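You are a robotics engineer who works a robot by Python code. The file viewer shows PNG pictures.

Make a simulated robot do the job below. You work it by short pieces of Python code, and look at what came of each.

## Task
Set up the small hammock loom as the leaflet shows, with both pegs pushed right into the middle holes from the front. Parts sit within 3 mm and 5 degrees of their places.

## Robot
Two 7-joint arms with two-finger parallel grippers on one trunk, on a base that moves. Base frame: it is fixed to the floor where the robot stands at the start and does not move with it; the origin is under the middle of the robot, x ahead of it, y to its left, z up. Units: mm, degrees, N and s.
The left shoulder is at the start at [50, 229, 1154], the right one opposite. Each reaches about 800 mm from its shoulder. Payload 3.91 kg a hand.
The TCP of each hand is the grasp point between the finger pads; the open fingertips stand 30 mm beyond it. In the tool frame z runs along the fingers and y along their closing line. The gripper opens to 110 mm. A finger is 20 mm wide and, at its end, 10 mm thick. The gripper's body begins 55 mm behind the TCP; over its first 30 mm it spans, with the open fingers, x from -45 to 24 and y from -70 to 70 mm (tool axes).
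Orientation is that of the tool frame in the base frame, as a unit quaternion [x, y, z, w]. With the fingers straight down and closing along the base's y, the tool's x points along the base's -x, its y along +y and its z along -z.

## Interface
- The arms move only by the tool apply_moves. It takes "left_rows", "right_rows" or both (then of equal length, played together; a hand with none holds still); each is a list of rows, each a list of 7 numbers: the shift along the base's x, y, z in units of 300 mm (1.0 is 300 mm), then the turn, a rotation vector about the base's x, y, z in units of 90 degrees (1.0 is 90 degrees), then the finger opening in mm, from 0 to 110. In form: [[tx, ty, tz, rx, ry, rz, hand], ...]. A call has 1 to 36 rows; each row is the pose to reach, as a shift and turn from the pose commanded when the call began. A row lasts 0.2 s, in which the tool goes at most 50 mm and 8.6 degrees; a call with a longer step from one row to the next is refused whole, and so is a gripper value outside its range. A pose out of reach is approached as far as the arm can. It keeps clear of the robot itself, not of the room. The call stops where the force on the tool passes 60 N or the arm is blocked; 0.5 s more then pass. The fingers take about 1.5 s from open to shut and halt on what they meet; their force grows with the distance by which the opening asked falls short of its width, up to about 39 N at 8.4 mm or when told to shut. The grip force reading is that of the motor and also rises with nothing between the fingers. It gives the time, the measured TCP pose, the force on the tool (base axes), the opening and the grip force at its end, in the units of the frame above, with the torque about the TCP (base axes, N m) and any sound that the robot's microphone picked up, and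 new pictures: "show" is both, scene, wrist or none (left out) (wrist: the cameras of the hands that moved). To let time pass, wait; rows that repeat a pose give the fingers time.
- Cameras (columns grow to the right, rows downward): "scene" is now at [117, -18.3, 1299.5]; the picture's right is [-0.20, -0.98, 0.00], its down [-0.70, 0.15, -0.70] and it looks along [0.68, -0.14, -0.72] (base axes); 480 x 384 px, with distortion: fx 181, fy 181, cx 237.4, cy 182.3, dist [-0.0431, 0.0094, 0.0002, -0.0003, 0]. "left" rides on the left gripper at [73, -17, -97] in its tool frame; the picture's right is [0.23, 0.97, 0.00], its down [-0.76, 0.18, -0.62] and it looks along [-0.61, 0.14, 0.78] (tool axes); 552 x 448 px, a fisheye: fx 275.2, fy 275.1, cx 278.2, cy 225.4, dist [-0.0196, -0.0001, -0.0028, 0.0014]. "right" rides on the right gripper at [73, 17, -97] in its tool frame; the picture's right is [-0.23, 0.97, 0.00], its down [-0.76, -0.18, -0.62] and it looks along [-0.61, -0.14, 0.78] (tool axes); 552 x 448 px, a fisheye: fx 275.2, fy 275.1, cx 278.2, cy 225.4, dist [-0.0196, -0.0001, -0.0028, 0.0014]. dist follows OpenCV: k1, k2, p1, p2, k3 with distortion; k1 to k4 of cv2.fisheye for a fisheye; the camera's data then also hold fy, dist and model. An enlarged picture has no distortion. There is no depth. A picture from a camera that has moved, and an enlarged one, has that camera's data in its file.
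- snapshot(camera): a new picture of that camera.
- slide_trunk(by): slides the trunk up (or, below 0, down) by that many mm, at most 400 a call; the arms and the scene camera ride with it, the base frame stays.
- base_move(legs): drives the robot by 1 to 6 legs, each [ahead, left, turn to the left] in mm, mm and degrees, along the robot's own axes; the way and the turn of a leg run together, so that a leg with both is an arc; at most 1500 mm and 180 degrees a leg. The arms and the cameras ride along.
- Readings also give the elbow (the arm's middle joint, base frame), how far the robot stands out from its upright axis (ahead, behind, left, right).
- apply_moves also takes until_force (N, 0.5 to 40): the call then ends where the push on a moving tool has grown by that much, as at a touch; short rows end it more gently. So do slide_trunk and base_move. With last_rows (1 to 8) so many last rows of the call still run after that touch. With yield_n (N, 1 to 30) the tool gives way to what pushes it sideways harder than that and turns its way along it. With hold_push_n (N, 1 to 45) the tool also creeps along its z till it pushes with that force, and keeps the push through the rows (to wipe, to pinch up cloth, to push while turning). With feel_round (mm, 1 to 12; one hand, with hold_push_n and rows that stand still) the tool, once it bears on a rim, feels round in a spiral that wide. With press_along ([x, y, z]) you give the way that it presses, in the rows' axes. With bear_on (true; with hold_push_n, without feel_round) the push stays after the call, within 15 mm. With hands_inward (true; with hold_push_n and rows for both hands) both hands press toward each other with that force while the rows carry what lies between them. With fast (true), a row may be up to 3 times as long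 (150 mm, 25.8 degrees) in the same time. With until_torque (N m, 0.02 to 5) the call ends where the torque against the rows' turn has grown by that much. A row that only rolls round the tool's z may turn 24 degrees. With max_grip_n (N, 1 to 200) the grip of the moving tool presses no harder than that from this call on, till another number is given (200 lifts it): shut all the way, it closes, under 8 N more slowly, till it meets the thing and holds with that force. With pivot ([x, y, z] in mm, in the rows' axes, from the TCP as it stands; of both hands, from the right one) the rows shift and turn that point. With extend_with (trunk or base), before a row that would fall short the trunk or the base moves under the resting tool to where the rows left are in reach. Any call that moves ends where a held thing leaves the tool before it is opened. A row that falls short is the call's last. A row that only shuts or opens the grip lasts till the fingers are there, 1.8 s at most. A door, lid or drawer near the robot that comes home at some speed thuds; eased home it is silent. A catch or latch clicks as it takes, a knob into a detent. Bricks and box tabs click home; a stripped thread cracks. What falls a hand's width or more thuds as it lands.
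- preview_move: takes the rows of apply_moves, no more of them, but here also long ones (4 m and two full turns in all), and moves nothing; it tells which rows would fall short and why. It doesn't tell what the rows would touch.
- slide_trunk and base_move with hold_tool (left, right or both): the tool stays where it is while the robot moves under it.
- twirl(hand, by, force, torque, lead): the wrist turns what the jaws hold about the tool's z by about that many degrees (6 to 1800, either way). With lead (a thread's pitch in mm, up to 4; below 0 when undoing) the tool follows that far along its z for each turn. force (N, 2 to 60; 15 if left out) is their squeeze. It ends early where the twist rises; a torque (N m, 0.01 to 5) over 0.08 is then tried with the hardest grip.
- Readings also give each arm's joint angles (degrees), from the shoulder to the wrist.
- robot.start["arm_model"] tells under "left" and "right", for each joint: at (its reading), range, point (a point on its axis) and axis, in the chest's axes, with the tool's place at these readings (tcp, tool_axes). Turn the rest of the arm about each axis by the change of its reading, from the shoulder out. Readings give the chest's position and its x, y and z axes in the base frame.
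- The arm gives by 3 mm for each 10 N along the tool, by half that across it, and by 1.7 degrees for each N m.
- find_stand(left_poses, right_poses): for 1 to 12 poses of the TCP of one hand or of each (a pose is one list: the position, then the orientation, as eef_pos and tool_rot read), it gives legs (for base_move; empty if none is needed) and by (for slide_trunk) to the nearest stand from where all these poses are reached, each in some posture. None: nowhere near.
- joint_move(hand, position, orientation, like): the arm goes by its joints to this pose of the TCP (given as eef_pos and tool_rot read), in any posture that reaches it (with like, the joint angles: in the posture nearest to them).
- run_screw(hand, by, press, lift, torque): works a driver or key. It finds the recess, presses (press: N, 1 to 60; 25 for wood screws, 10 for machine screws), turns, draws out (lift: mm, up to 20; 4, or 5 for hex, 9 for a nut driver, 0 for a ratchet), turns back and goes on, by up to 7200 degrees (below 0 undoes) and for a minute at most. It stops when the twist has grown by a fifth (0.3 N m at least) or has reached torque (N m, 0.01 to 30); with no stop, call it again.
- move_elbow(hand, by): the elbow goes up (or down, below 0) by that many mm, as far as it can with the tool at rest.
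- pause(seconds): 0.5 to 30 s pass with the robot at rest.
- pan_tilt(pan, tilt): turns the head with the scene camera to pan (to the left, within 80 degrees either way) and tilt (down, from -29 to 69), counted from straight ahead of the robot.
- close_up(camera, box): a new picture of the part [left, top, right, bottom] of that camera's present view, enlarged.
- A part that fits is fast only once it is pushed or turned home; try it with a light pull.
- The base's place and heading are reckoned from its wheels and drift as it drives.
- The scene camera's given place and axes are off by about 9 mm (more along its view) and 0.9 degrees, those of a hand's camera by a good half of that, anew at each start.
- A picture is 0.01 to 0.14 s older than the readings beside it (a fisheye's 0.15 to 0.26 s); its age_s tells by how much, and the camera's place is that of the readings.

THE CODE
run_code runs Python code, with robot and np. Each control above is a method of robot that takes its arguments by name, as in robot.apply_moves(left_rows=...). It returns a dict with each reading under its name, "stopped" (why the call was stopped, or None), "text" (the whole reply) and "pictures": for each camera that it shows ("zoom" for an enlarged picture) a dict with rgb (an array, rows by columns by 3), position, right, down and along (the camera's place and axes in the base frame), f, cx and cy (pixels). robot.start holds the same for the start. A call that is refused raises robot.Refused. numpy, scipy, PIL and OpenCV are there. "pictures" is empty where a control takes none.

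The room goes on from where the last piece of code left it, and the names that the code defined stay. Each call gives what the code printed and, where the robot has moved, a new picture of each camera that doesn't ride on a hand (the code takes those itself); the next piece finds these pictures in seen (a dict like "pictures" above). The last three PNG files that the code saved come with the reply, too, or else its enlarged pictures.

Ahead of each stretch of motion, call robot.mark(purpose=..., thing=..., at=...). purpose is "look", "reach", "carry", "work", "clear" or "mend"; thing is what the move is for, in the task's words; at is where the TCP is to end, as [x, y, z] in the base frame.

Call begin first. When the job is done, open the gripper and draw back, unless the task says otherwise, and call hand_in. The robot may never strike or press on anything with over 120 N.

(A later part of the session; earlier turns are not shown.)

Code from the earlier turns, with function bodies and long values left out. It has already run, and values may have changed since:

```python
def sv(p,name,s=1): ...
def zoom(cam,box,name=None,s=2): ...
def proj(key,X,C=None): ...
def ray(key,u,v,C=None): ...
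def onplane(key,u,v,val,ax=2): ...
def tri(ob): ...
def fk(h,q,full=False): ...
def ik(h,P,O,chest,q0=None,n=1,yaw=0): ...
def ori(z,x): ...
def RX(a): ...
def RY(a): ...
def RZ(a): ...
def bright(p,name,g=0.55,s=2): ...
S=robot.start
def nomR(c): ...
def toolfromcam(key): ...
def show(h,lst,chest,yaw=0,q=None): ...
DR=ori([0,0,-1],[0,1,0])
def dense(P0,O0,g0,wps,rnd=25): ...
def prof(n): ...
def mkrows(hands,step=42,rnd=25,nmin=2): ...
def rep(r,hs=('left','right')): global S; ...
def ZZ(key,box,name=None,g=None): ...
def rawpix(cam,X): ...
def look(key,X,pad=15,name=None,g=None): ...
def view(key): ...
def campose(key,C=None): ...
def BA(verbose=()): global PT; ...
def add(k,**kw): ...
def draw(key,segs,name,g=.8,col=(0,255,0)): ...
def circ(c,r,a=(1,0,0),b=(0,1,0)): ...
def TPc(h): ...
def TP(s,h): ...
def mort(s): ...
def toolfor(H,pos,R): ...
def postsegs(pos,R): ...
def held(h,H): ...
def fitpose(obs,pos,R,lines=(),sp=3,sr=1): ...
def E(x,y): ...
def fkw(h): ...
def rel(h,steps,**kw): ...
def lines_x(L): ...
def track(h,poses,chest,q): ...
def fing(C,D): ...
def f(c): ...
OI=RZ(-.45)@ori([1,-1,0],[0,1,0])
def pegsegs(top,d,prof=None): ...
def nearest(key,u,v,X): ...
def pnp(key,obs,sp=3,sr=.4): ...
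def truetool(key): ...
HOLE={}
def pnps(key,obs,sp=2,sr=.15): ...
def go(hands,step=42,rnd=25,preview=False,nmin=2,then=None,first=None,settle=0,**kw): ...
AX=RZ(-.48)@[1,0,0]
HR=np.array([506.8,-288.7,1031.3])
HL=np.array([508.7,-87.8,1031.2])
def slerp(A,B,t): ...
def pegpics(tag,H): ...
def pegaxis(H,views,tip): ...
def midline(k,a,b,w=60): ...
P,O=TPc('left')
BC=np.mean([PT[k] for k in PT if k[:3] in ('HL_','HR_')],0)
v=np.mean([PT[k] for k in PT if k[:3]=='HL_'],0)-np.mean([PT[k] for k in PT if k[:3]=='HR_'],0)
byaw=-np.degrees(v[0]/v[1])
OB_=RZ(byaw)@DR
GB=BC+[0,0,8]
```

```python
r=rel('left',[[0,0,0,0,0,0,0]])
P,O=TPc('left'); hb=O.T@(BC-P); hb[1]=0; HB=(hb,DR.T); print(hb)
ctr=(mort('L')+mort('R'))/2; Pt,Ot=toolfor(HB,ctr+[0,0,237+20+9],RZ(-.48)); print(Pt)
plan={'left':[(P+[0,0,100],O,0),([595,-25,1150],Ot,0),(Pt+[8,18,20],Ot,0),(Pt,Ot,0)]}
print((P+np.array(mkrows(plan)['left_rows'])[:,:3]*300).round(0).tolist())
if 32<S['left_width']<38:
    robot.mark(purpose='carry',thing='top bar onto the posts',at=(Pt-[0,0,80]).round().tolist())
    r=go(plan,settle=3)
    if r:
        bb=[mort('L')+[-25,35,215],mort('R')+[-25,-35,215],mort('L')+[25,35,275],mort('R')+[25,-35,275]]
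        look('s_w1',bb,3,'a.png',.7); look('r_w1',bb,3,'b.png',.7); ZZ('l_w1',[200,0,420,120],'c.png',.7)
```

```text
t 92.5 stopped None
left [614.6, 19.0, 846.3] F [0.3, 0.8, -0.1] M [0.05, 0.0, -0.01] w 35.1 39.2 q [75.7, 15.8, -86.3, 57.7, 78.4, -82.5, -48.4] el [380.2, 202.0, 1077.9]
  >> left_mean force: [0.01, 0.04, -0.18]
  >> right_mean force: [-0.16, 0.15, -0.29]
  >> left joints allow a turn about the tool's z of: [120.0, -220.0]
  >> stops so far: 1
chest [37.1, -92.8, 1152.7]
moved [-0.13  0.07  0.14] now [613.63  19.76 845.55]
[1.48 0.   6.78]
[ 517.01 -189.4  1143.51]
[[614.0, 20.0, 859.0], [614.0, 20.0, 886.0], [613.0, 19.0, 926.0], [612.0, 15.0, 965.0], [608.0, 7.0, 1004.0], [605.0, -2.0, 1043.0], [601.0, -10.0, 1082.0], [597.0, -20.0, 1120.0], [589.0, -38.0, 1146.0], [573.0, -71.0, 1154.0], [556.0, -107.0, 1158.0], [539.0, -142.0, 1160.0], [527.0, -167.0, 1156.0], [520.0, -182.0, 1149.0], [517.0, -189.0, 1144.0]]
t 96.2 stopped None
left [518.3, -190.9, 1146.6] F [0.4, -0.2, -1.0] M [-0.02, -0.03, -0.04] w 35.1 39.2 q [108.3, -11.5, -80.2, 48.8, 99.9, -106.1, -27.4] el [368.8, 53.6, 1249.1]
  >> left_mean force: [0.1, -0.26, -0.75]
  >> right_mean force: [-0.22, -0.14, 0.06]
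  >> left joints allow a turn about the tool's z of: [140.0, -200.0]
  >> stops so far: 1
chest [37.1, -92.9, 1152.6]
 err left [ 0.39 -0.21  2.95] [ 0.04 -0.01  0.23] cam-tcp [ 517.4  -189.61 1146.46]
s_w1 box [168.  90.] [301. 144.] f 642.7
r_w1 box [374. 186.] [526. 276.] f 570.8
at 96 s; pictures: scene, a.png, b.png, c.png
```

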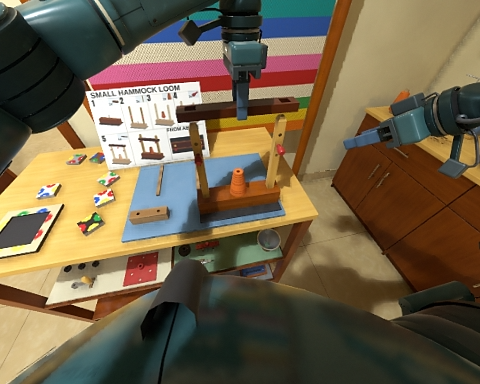

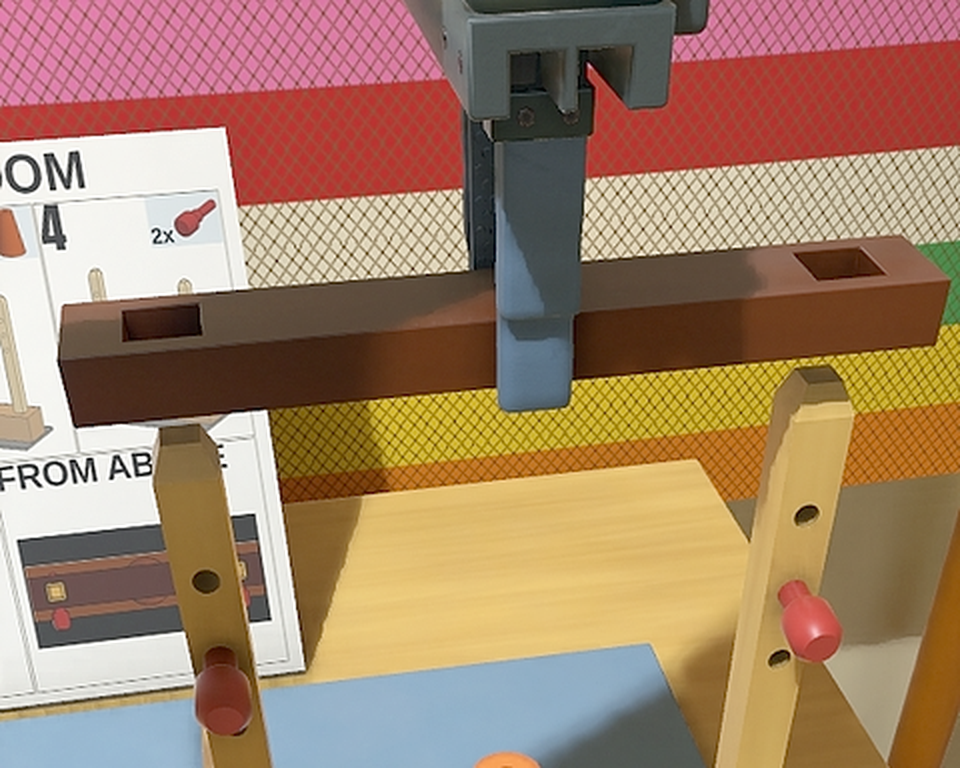

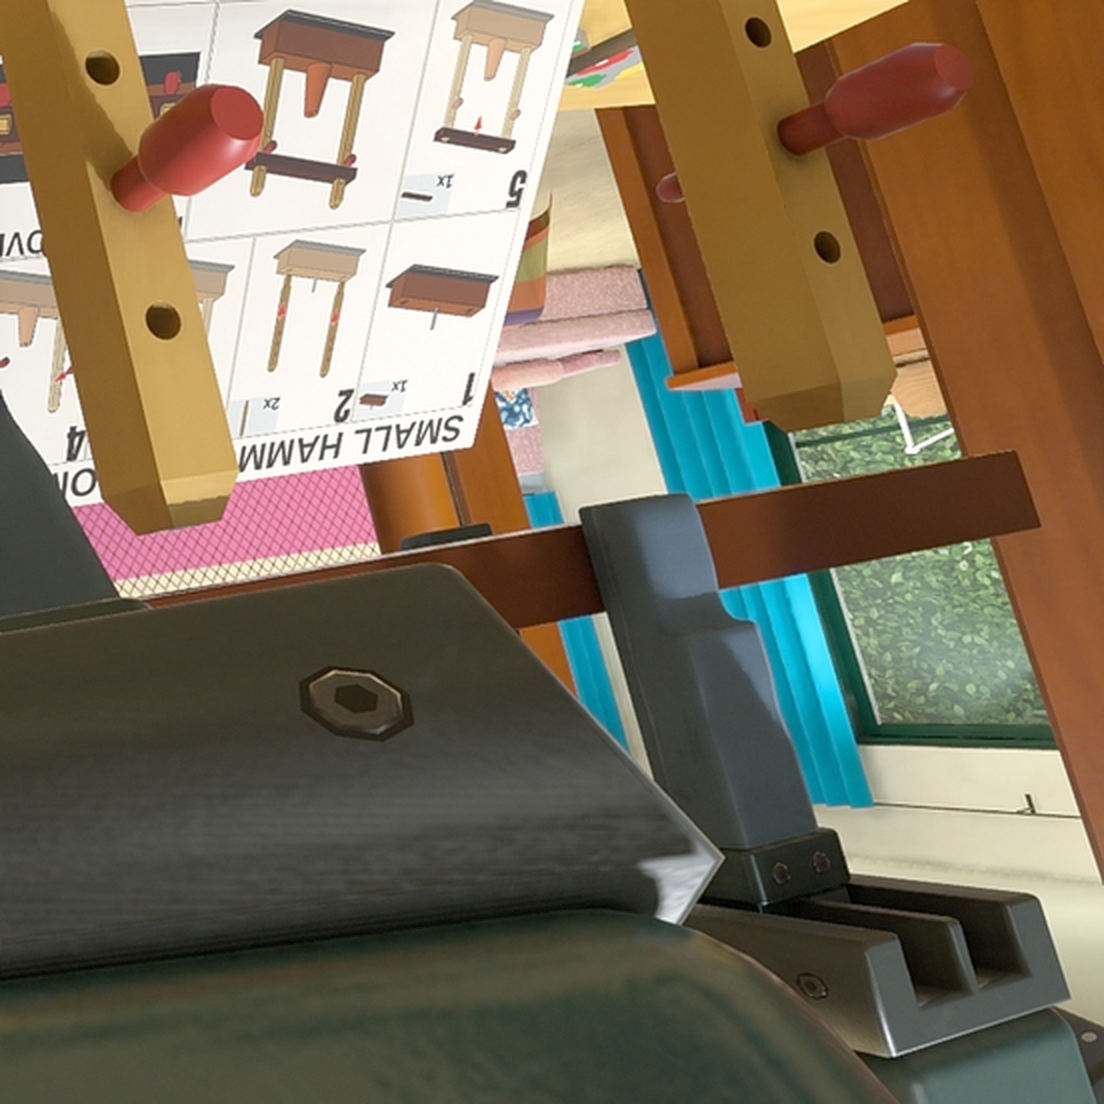

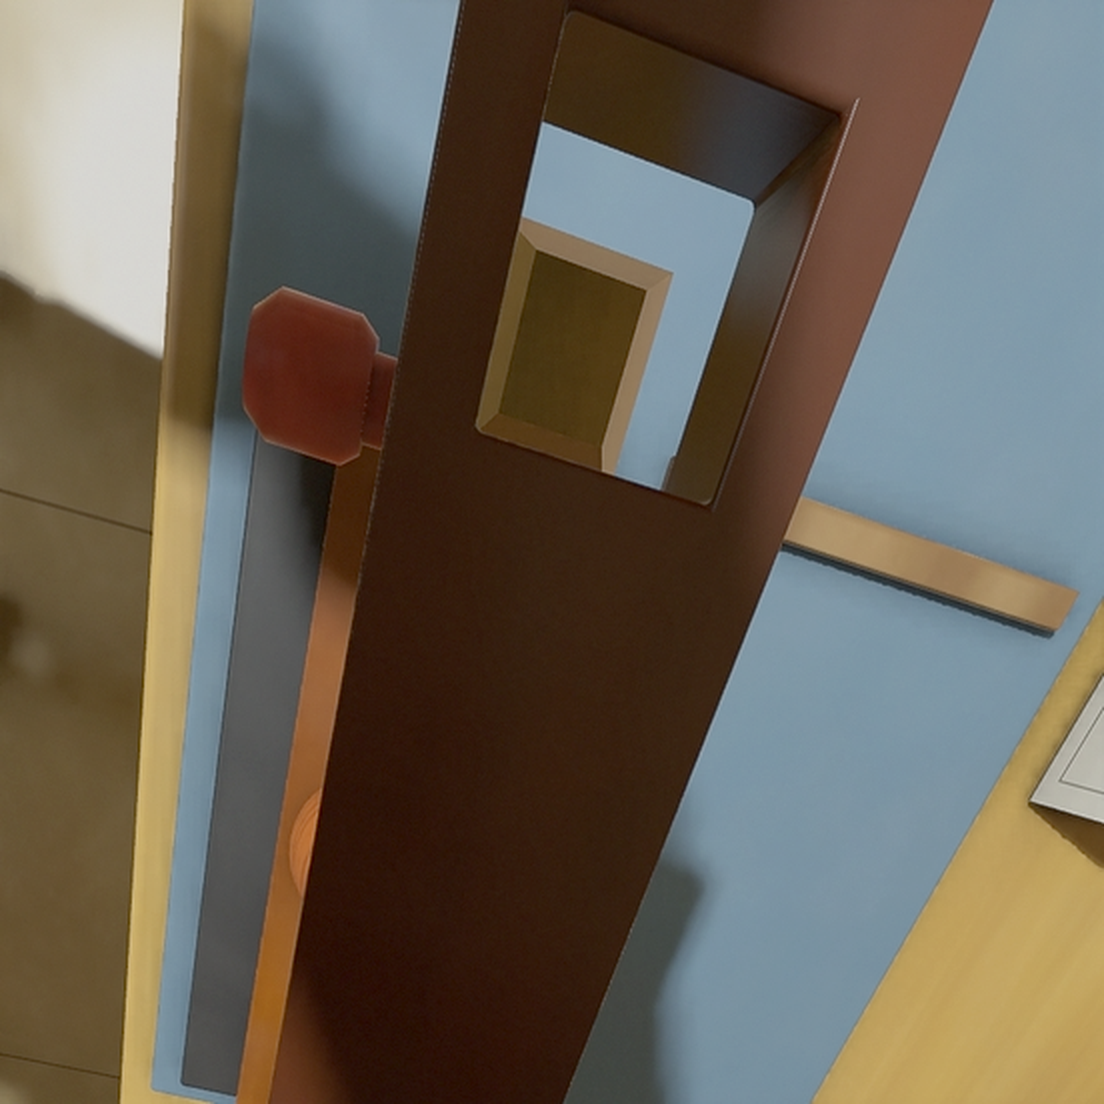

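```python
print(tri([('s_w1',57,361),('r_w1',1042,527)]),tri([('s_w1',75,427),('r_w1',1017,450)]),tri([('s_w1',841,380),('r_w1',173,529)]),tri([('s_w1',807,383),('r_w1',222,519)]))
def cen(k,pts,z): return np.mean([onplane(k,*p,z) for p in pts],0)
for zb,zp in ((1139.7,1107.7),(1140.7,1108.7),(1140.7,1107.7)):
    print(zb,zp,'L hand',cen('l_w1',[(568,8),(842,115),(713,508),(476,433)],zb)-cen('l_w1',[(538,250),(645,291),(602,446),(497,412)],zp),
      'L scene',cen('s_w1',[(122,310),(199,304),(203,336),(121,342)],zb)-cen('s_w1',[(161,427),(199,424),(201,441),(161,444)],zp),
      'R scene',cen('s_w1',[(794,252),(858,247),(888,275),(819,281)],zb)-cen('s_w1',[(795,367),(828,365),(841,380),(807,383)],zp))
```

```text
[ 502.66  -61.32 1139.93] [ 502.66  -61.46 1120.59] [ 512.34 -294.52 1106.91] [ 511.68 -282.74 1106.87]
1139.7 1107.7 L hand [ 0.47 -0.8  32.  ] L scene [ 2.81 -0.52 32.  ] R scene [ 4.76 -2.93 32.  ]
1140.7 1108.7 L hand [ 0.43 -0.85 32.  ] L scene [ 2.39 -0.55 32.  ] R scene [ 4.33 -2.72 32.  ]
1140.7 1107.7 L hand [ 0.3  -1.02 33.  ] L scene [ 0.43 -0.67 33.  ] R scene [ 2.38 -1.78 33.  ]
at 96 s; pictures: none, as the robot has not moved
```

```python
r=rel('left',[[-1.4,1.3,-z,0,0,-.45] for z in (1,4,9,14,19,24,29,34,39,44,49,54,59,64,69,74,78,81,83,85,87,89)],until_force=4.5)
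bb=[mort('L')+[-45,35,140],mort('R')+[-45,-35,140],mort('L')+[25,35,240],mort('R')+[25,-35,240]]
look('s_w2',bb,3,'a.png',.7); look('r_w2',bb,3,'b.png',.7)
```

```text
t 100.8 stopped stopped in row 21 (left hand): the force on the tool changed by as much as was asked; the commanded pose now lies on the row's line, as far along as the tool got
left [516.7, -188.2, 1064.3] F [-0.1, -0.2, 0.8] M [0.06, 0.01, 0.0] w 35.1 39.0 q [99.8, -7.4, -84.5, 59.8, 96.4, -98.5, -23.0] el [384.7, 78.3, 1205.9]
  >> left joints allow a turn about the tool's z of: [140.0, -200.0]
  >> stops so far: 1
  >> stopped in row 21 (left hand): the force on the tool changed by as much as was asked; the commanded pose now lies on the row's line, as far along as the tool got
chest [37.0, -92.8, 1152.4]
moved [ -1.66   0.67 -83.31] now [ 515.74 -188.95 1063.15]
s_w2 box [172. 105.] [298. 176.] f 680.6
r_w2 box [369. 115.] [521. 242.] f 529.9
at 101 s; pictures: scene, a.png, b.png
```

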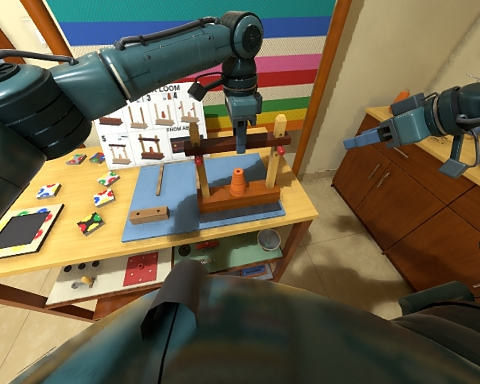

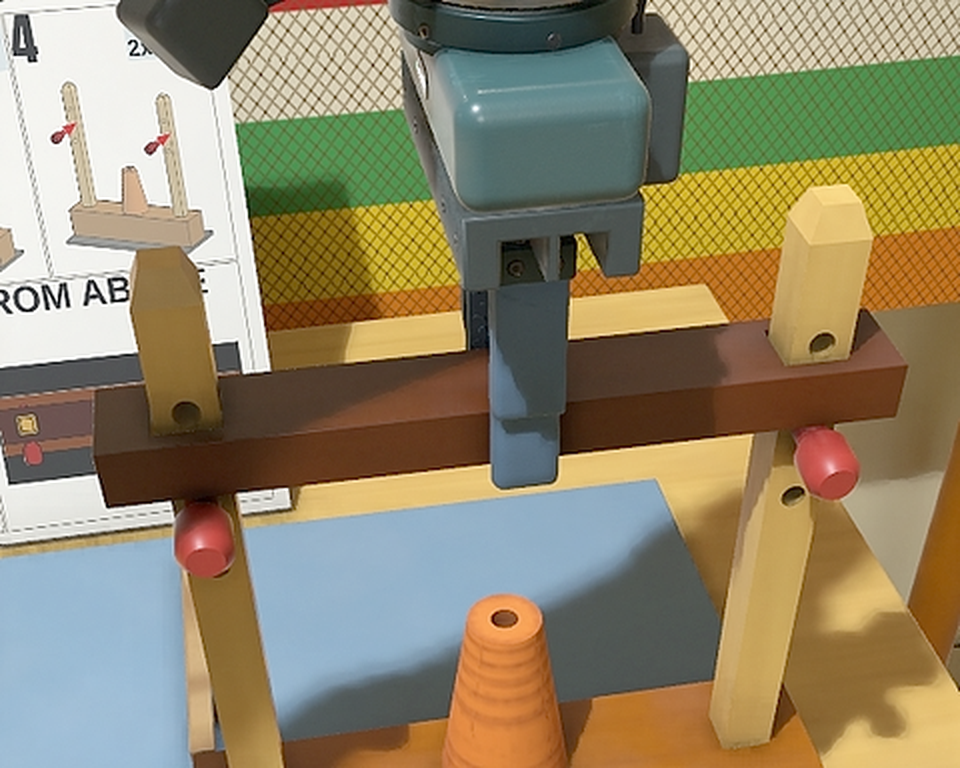

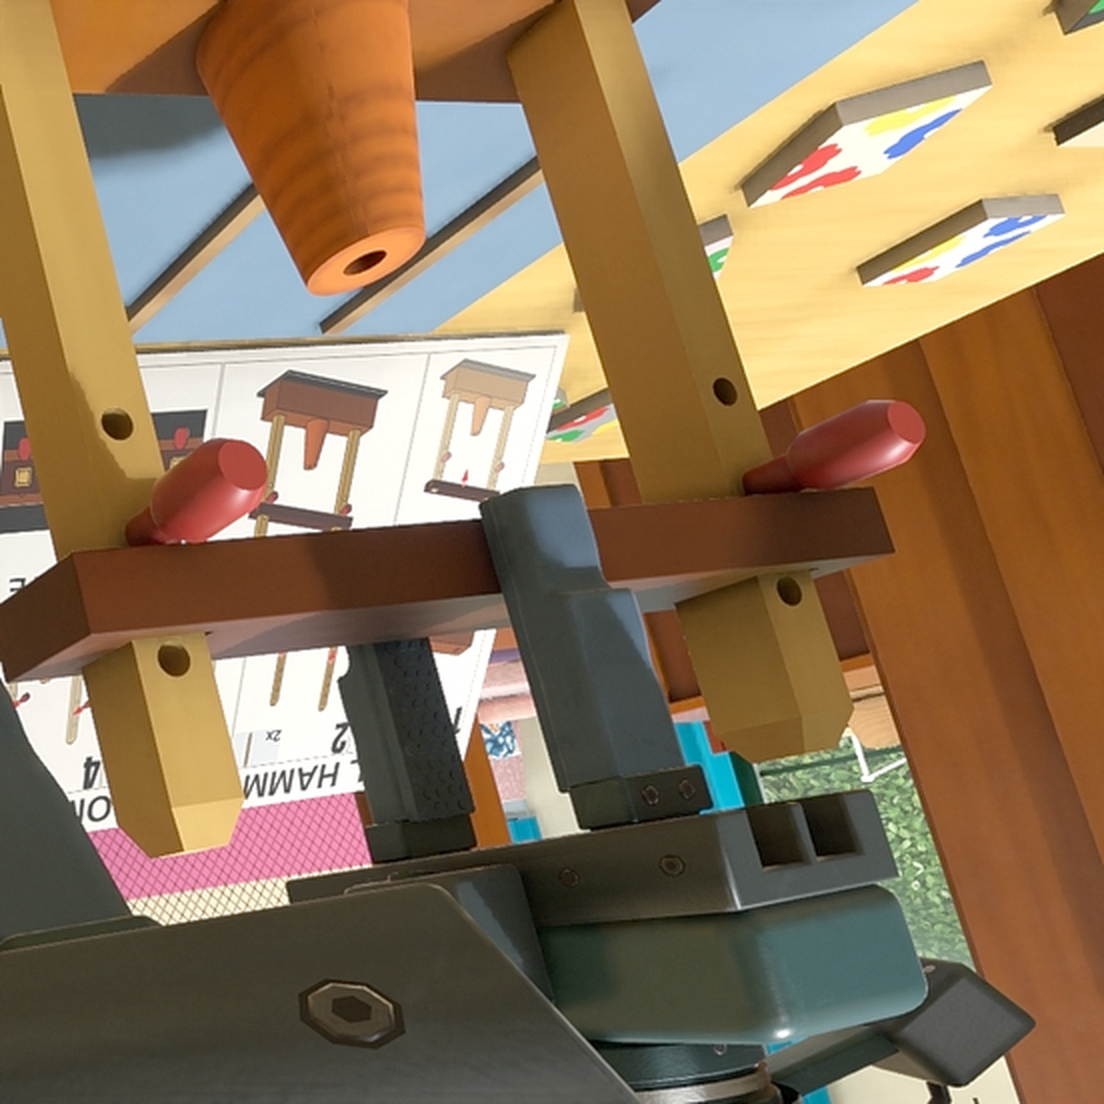

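```python
P,O=TPc('left')
robot.mark(purpose='clear',thing='top bar',at=[430,20,1160])
r=go({'left':[(P+[0,0,90],O,62),([430,20,1160],O,62)]},first={'left':62},rnd=16,settle=1)
look('s_f1',[PT['B_fl']+[-35,0,-60],PT['B_fr']+[-35,0,-60],mort('L')+[10,40,240],mort('R')+[10,-40,240]],5,'a.png',.85)
for k,H,n in (('r_fR',HR,'b.png'),('r_fL',HL,'c.png')): look(k,[H+[x,y,z] for x in (-35,38) for y in (-12,12) for z in (-20,35)],3,n,.7)
```

```text
t 104.0 stopped None
left [430.4, 19.0, 1157.5] F [-0.3, -0.1, 0.3] M [0.01, 0.01, 0.03] w 62.0 0.0 q [116.2, 33.3, -85.7, 102.5, 115.9, -102.8, -18.1] el [330.0, 286.8, 1271.1]
  >> left joints allow a turn about the tool's z of: [160.0, -220.0]
  >> stops so far: 1
chest [37.0, -92.7, 1152.0]
 err left [-0.3  -1.87 -2.28] [ 0.04 -0.06  0.05] cam-tcp [ 429.7    18.13 1157.72]
s_f1 box [168. 105.] [302. 230.] f 549.4
r_fR box [364. 117.] [441. 199.] f 1368.7
r_fL box [468. 132.] [526. 189.] f 987.8
at 104 s; pictures: scene, a.png, b.png, c.png
```

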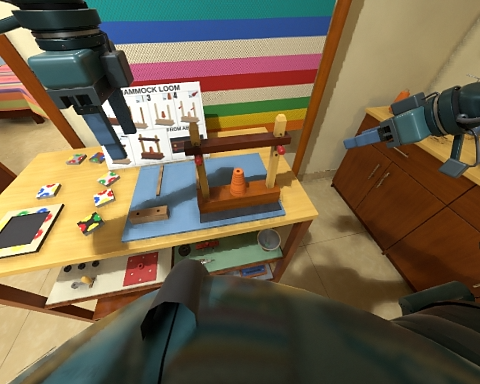

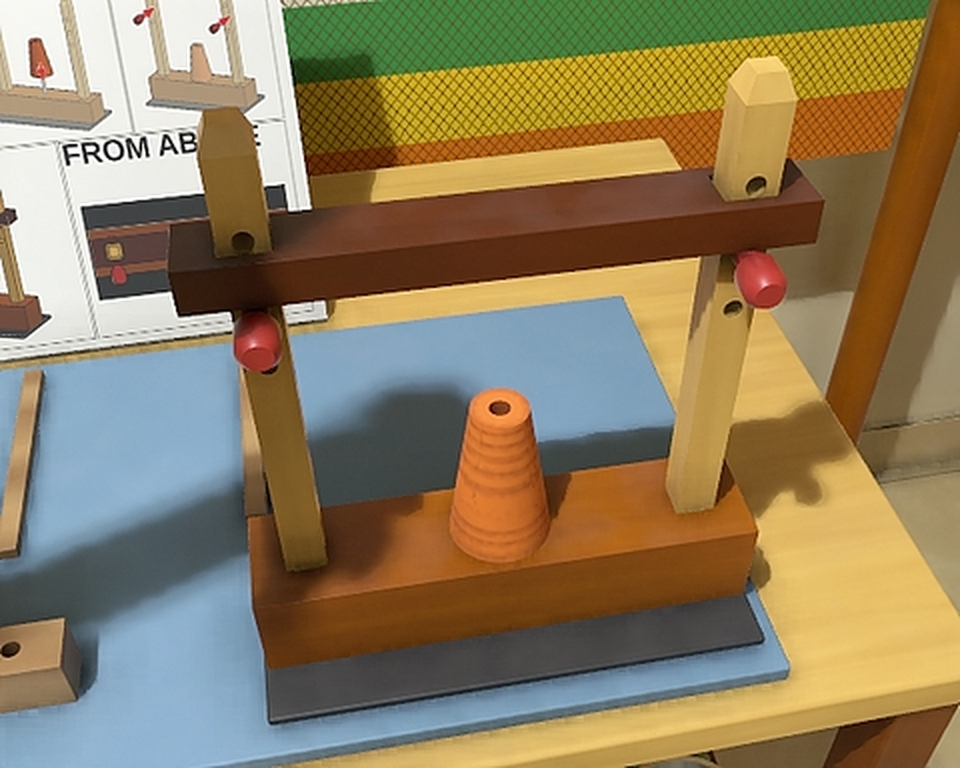

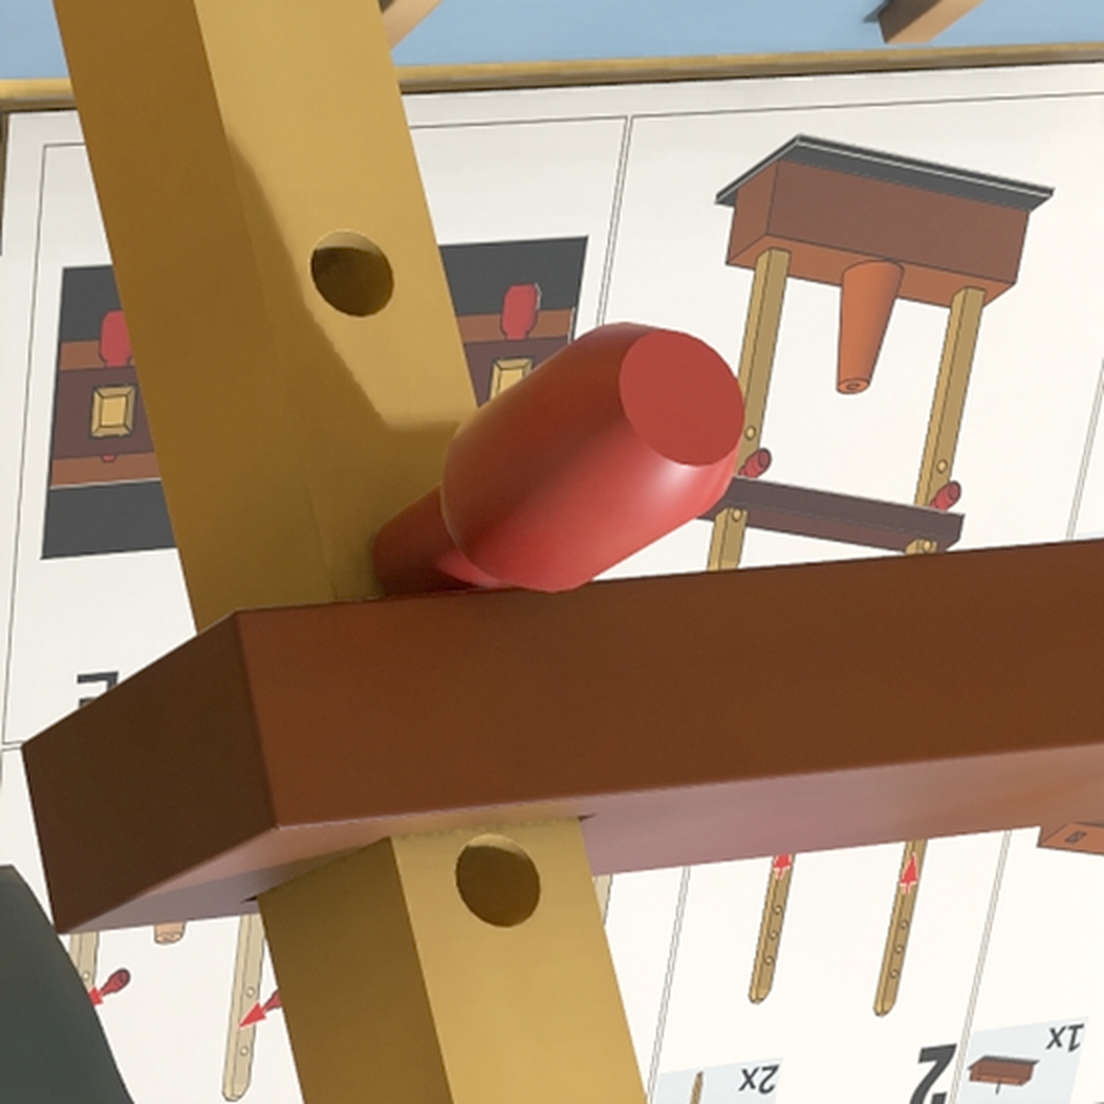

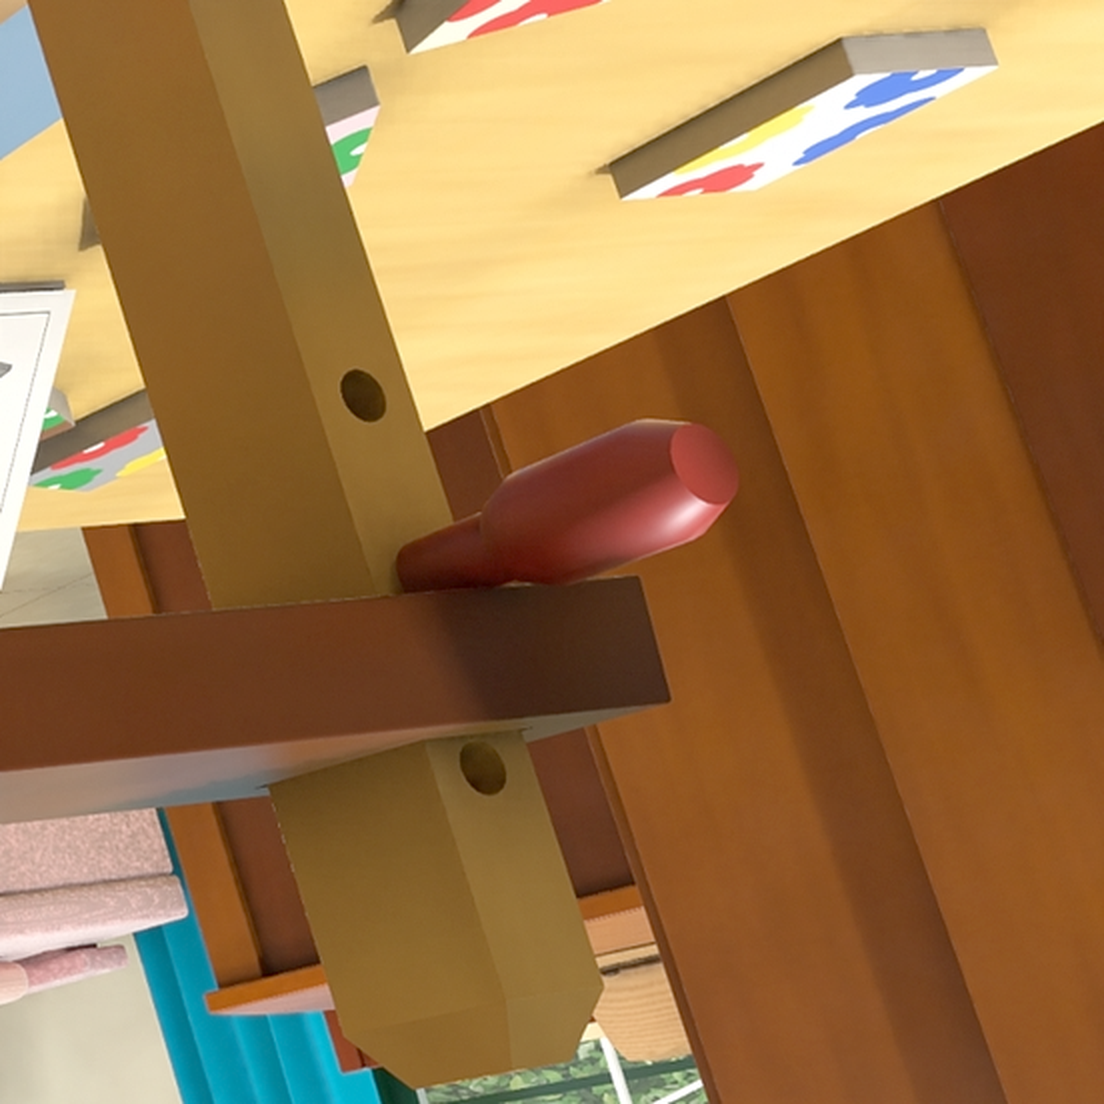

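```python
for n,k,top,head,a,b in (('R','r_fR',(756,185),(767,293),(498,880),(682,398)),('L','r_fL',(242,242),(258,357),(483,768),(704,464))):
    t=tri([('s_f1',*top),(k,*a)]); hd=tri([('s_f1',*head),(k,*b)]); print(n,'top hole',t,'vs before',t-HOLE[n+'3'],'head-top hole',hd-t)
print('bar corners',tri([('s_f1',167,273),('r_fL',671,701)]),tri([('s_f1',823,200),('r_fR',275,828)]))
print('base',onplane('s_f1',253,607,870.7)-PT['B_fl'],onplane('s_f1',757,529,870.7)-PT['B_fr'],'cone',onplane('s_f1',499,408,950.7)-ctr)
look('r_f2',[mort('L')+[-30,25,-10],mort('R')+[-30,-25,-10],mort('L')+[20,20,60],mort('R')+[20,-20,60]],4,'a.png',.8)
look('s_f2',[mort('L')+[-30,25,-10],mort('R')+[-30,-25,-10],mort('L')+[20,20,60],mort('R')+[20,-20,60]],2,'b.png',.8)
look('l_f2',[HL+[-40,20,-20],HL+[40,-20,40]],10,'c.png',.7)
```

```text
R top hole [ 507.66 -288.87 1061.94] vs before [-0.05  0.05  0.28] head-top hole [-30.51   1.67 -30.64]
L top hole [ 510.56  -87.79 1061.42] vs before [ 0.53 -0.12 -0.03] head-top hole [-31.3    0.48 -30.44]
bar corners [ 503.77  -59.3  1056.23] [ 500.6  -315.39 1056.5 ]
base [ 1.82 -0.62  0.17] [ 2.31 -0.46  0.01] cone [ 2.2   0.54 79.97]
r_f2 box [338.  18.] [475. 111.] f 548.6
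s_f2 box [194. 165.] [281. 208.] f 994.6
l_f2 box [286. 197.] [370. 291.] f 1527.9
at 104 s; pictures: a.png, b.png, c.png
```

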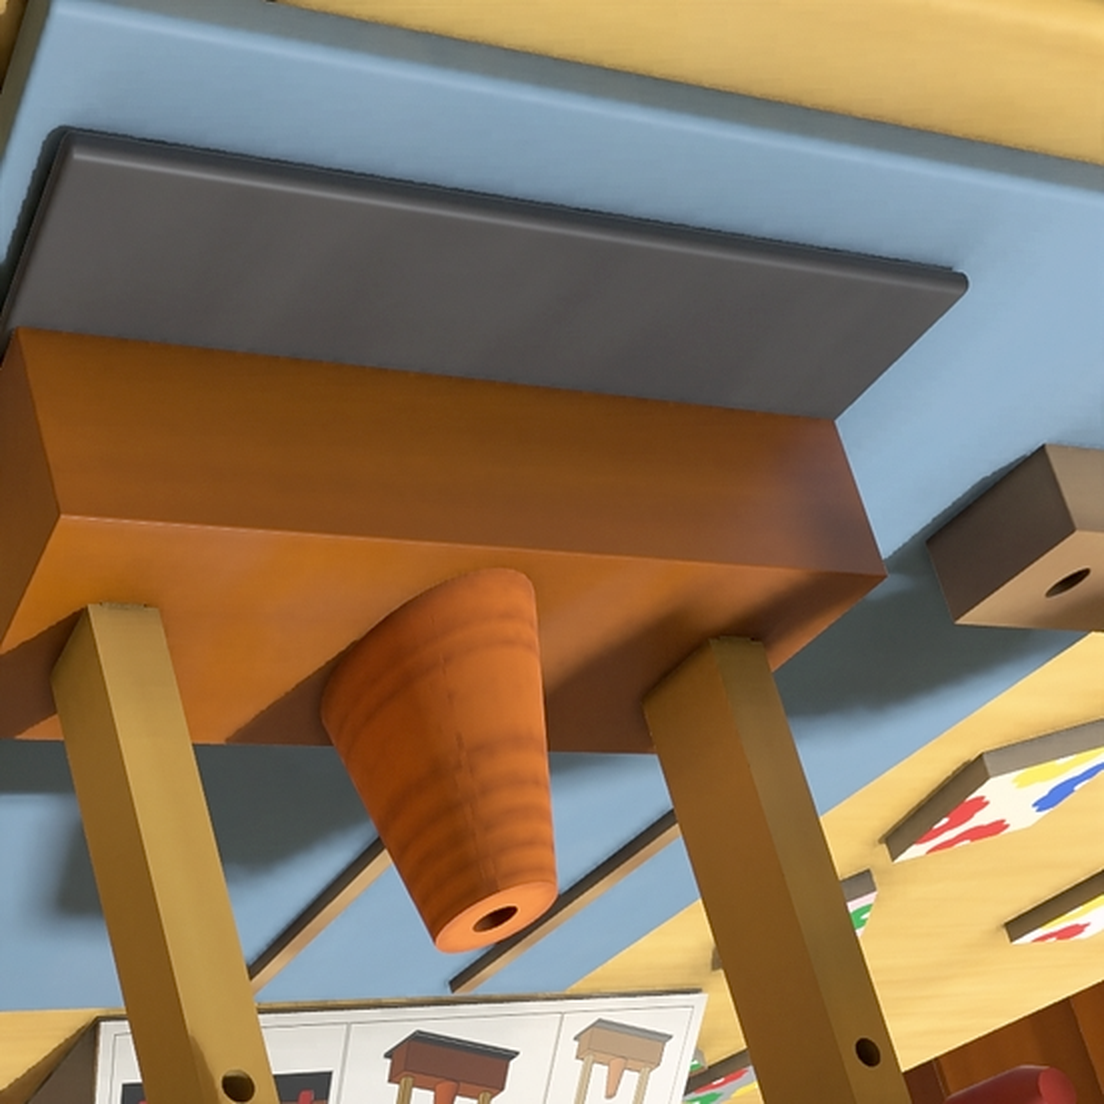

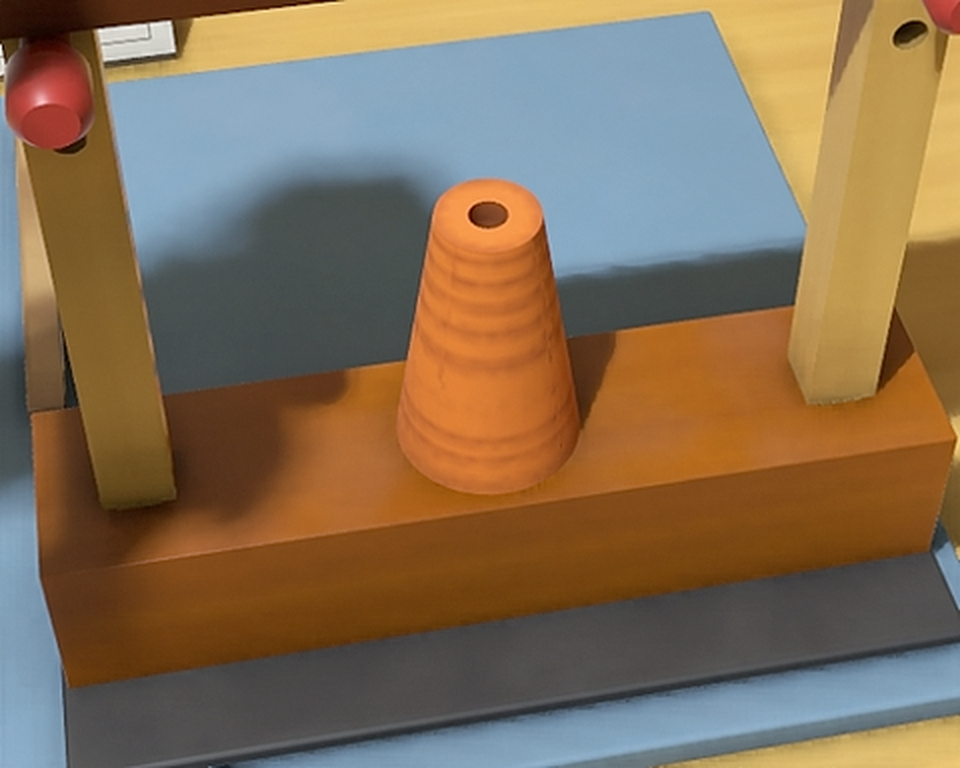

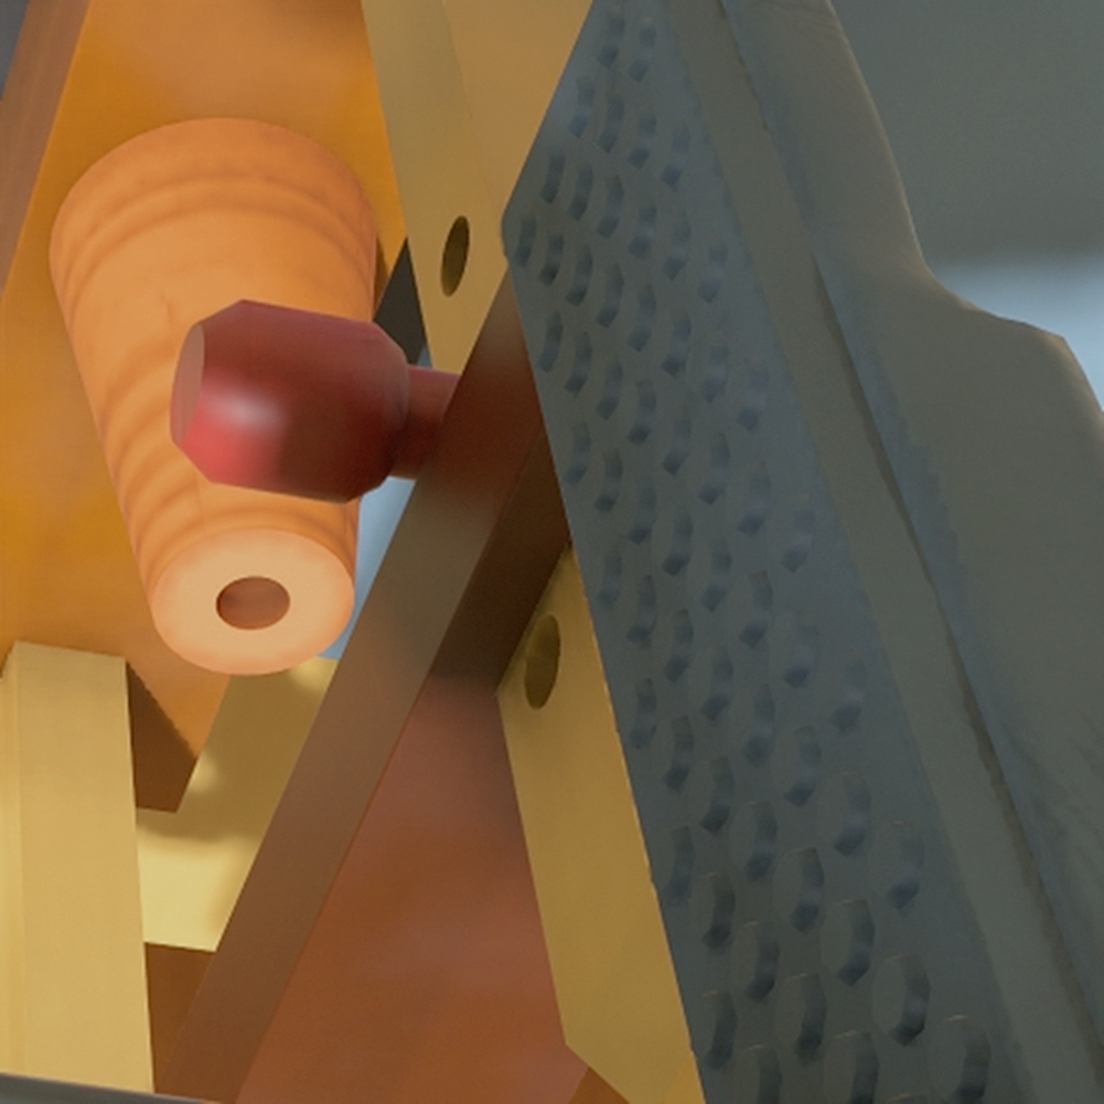

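Request:
hand_in()

```text
Handed in.
```

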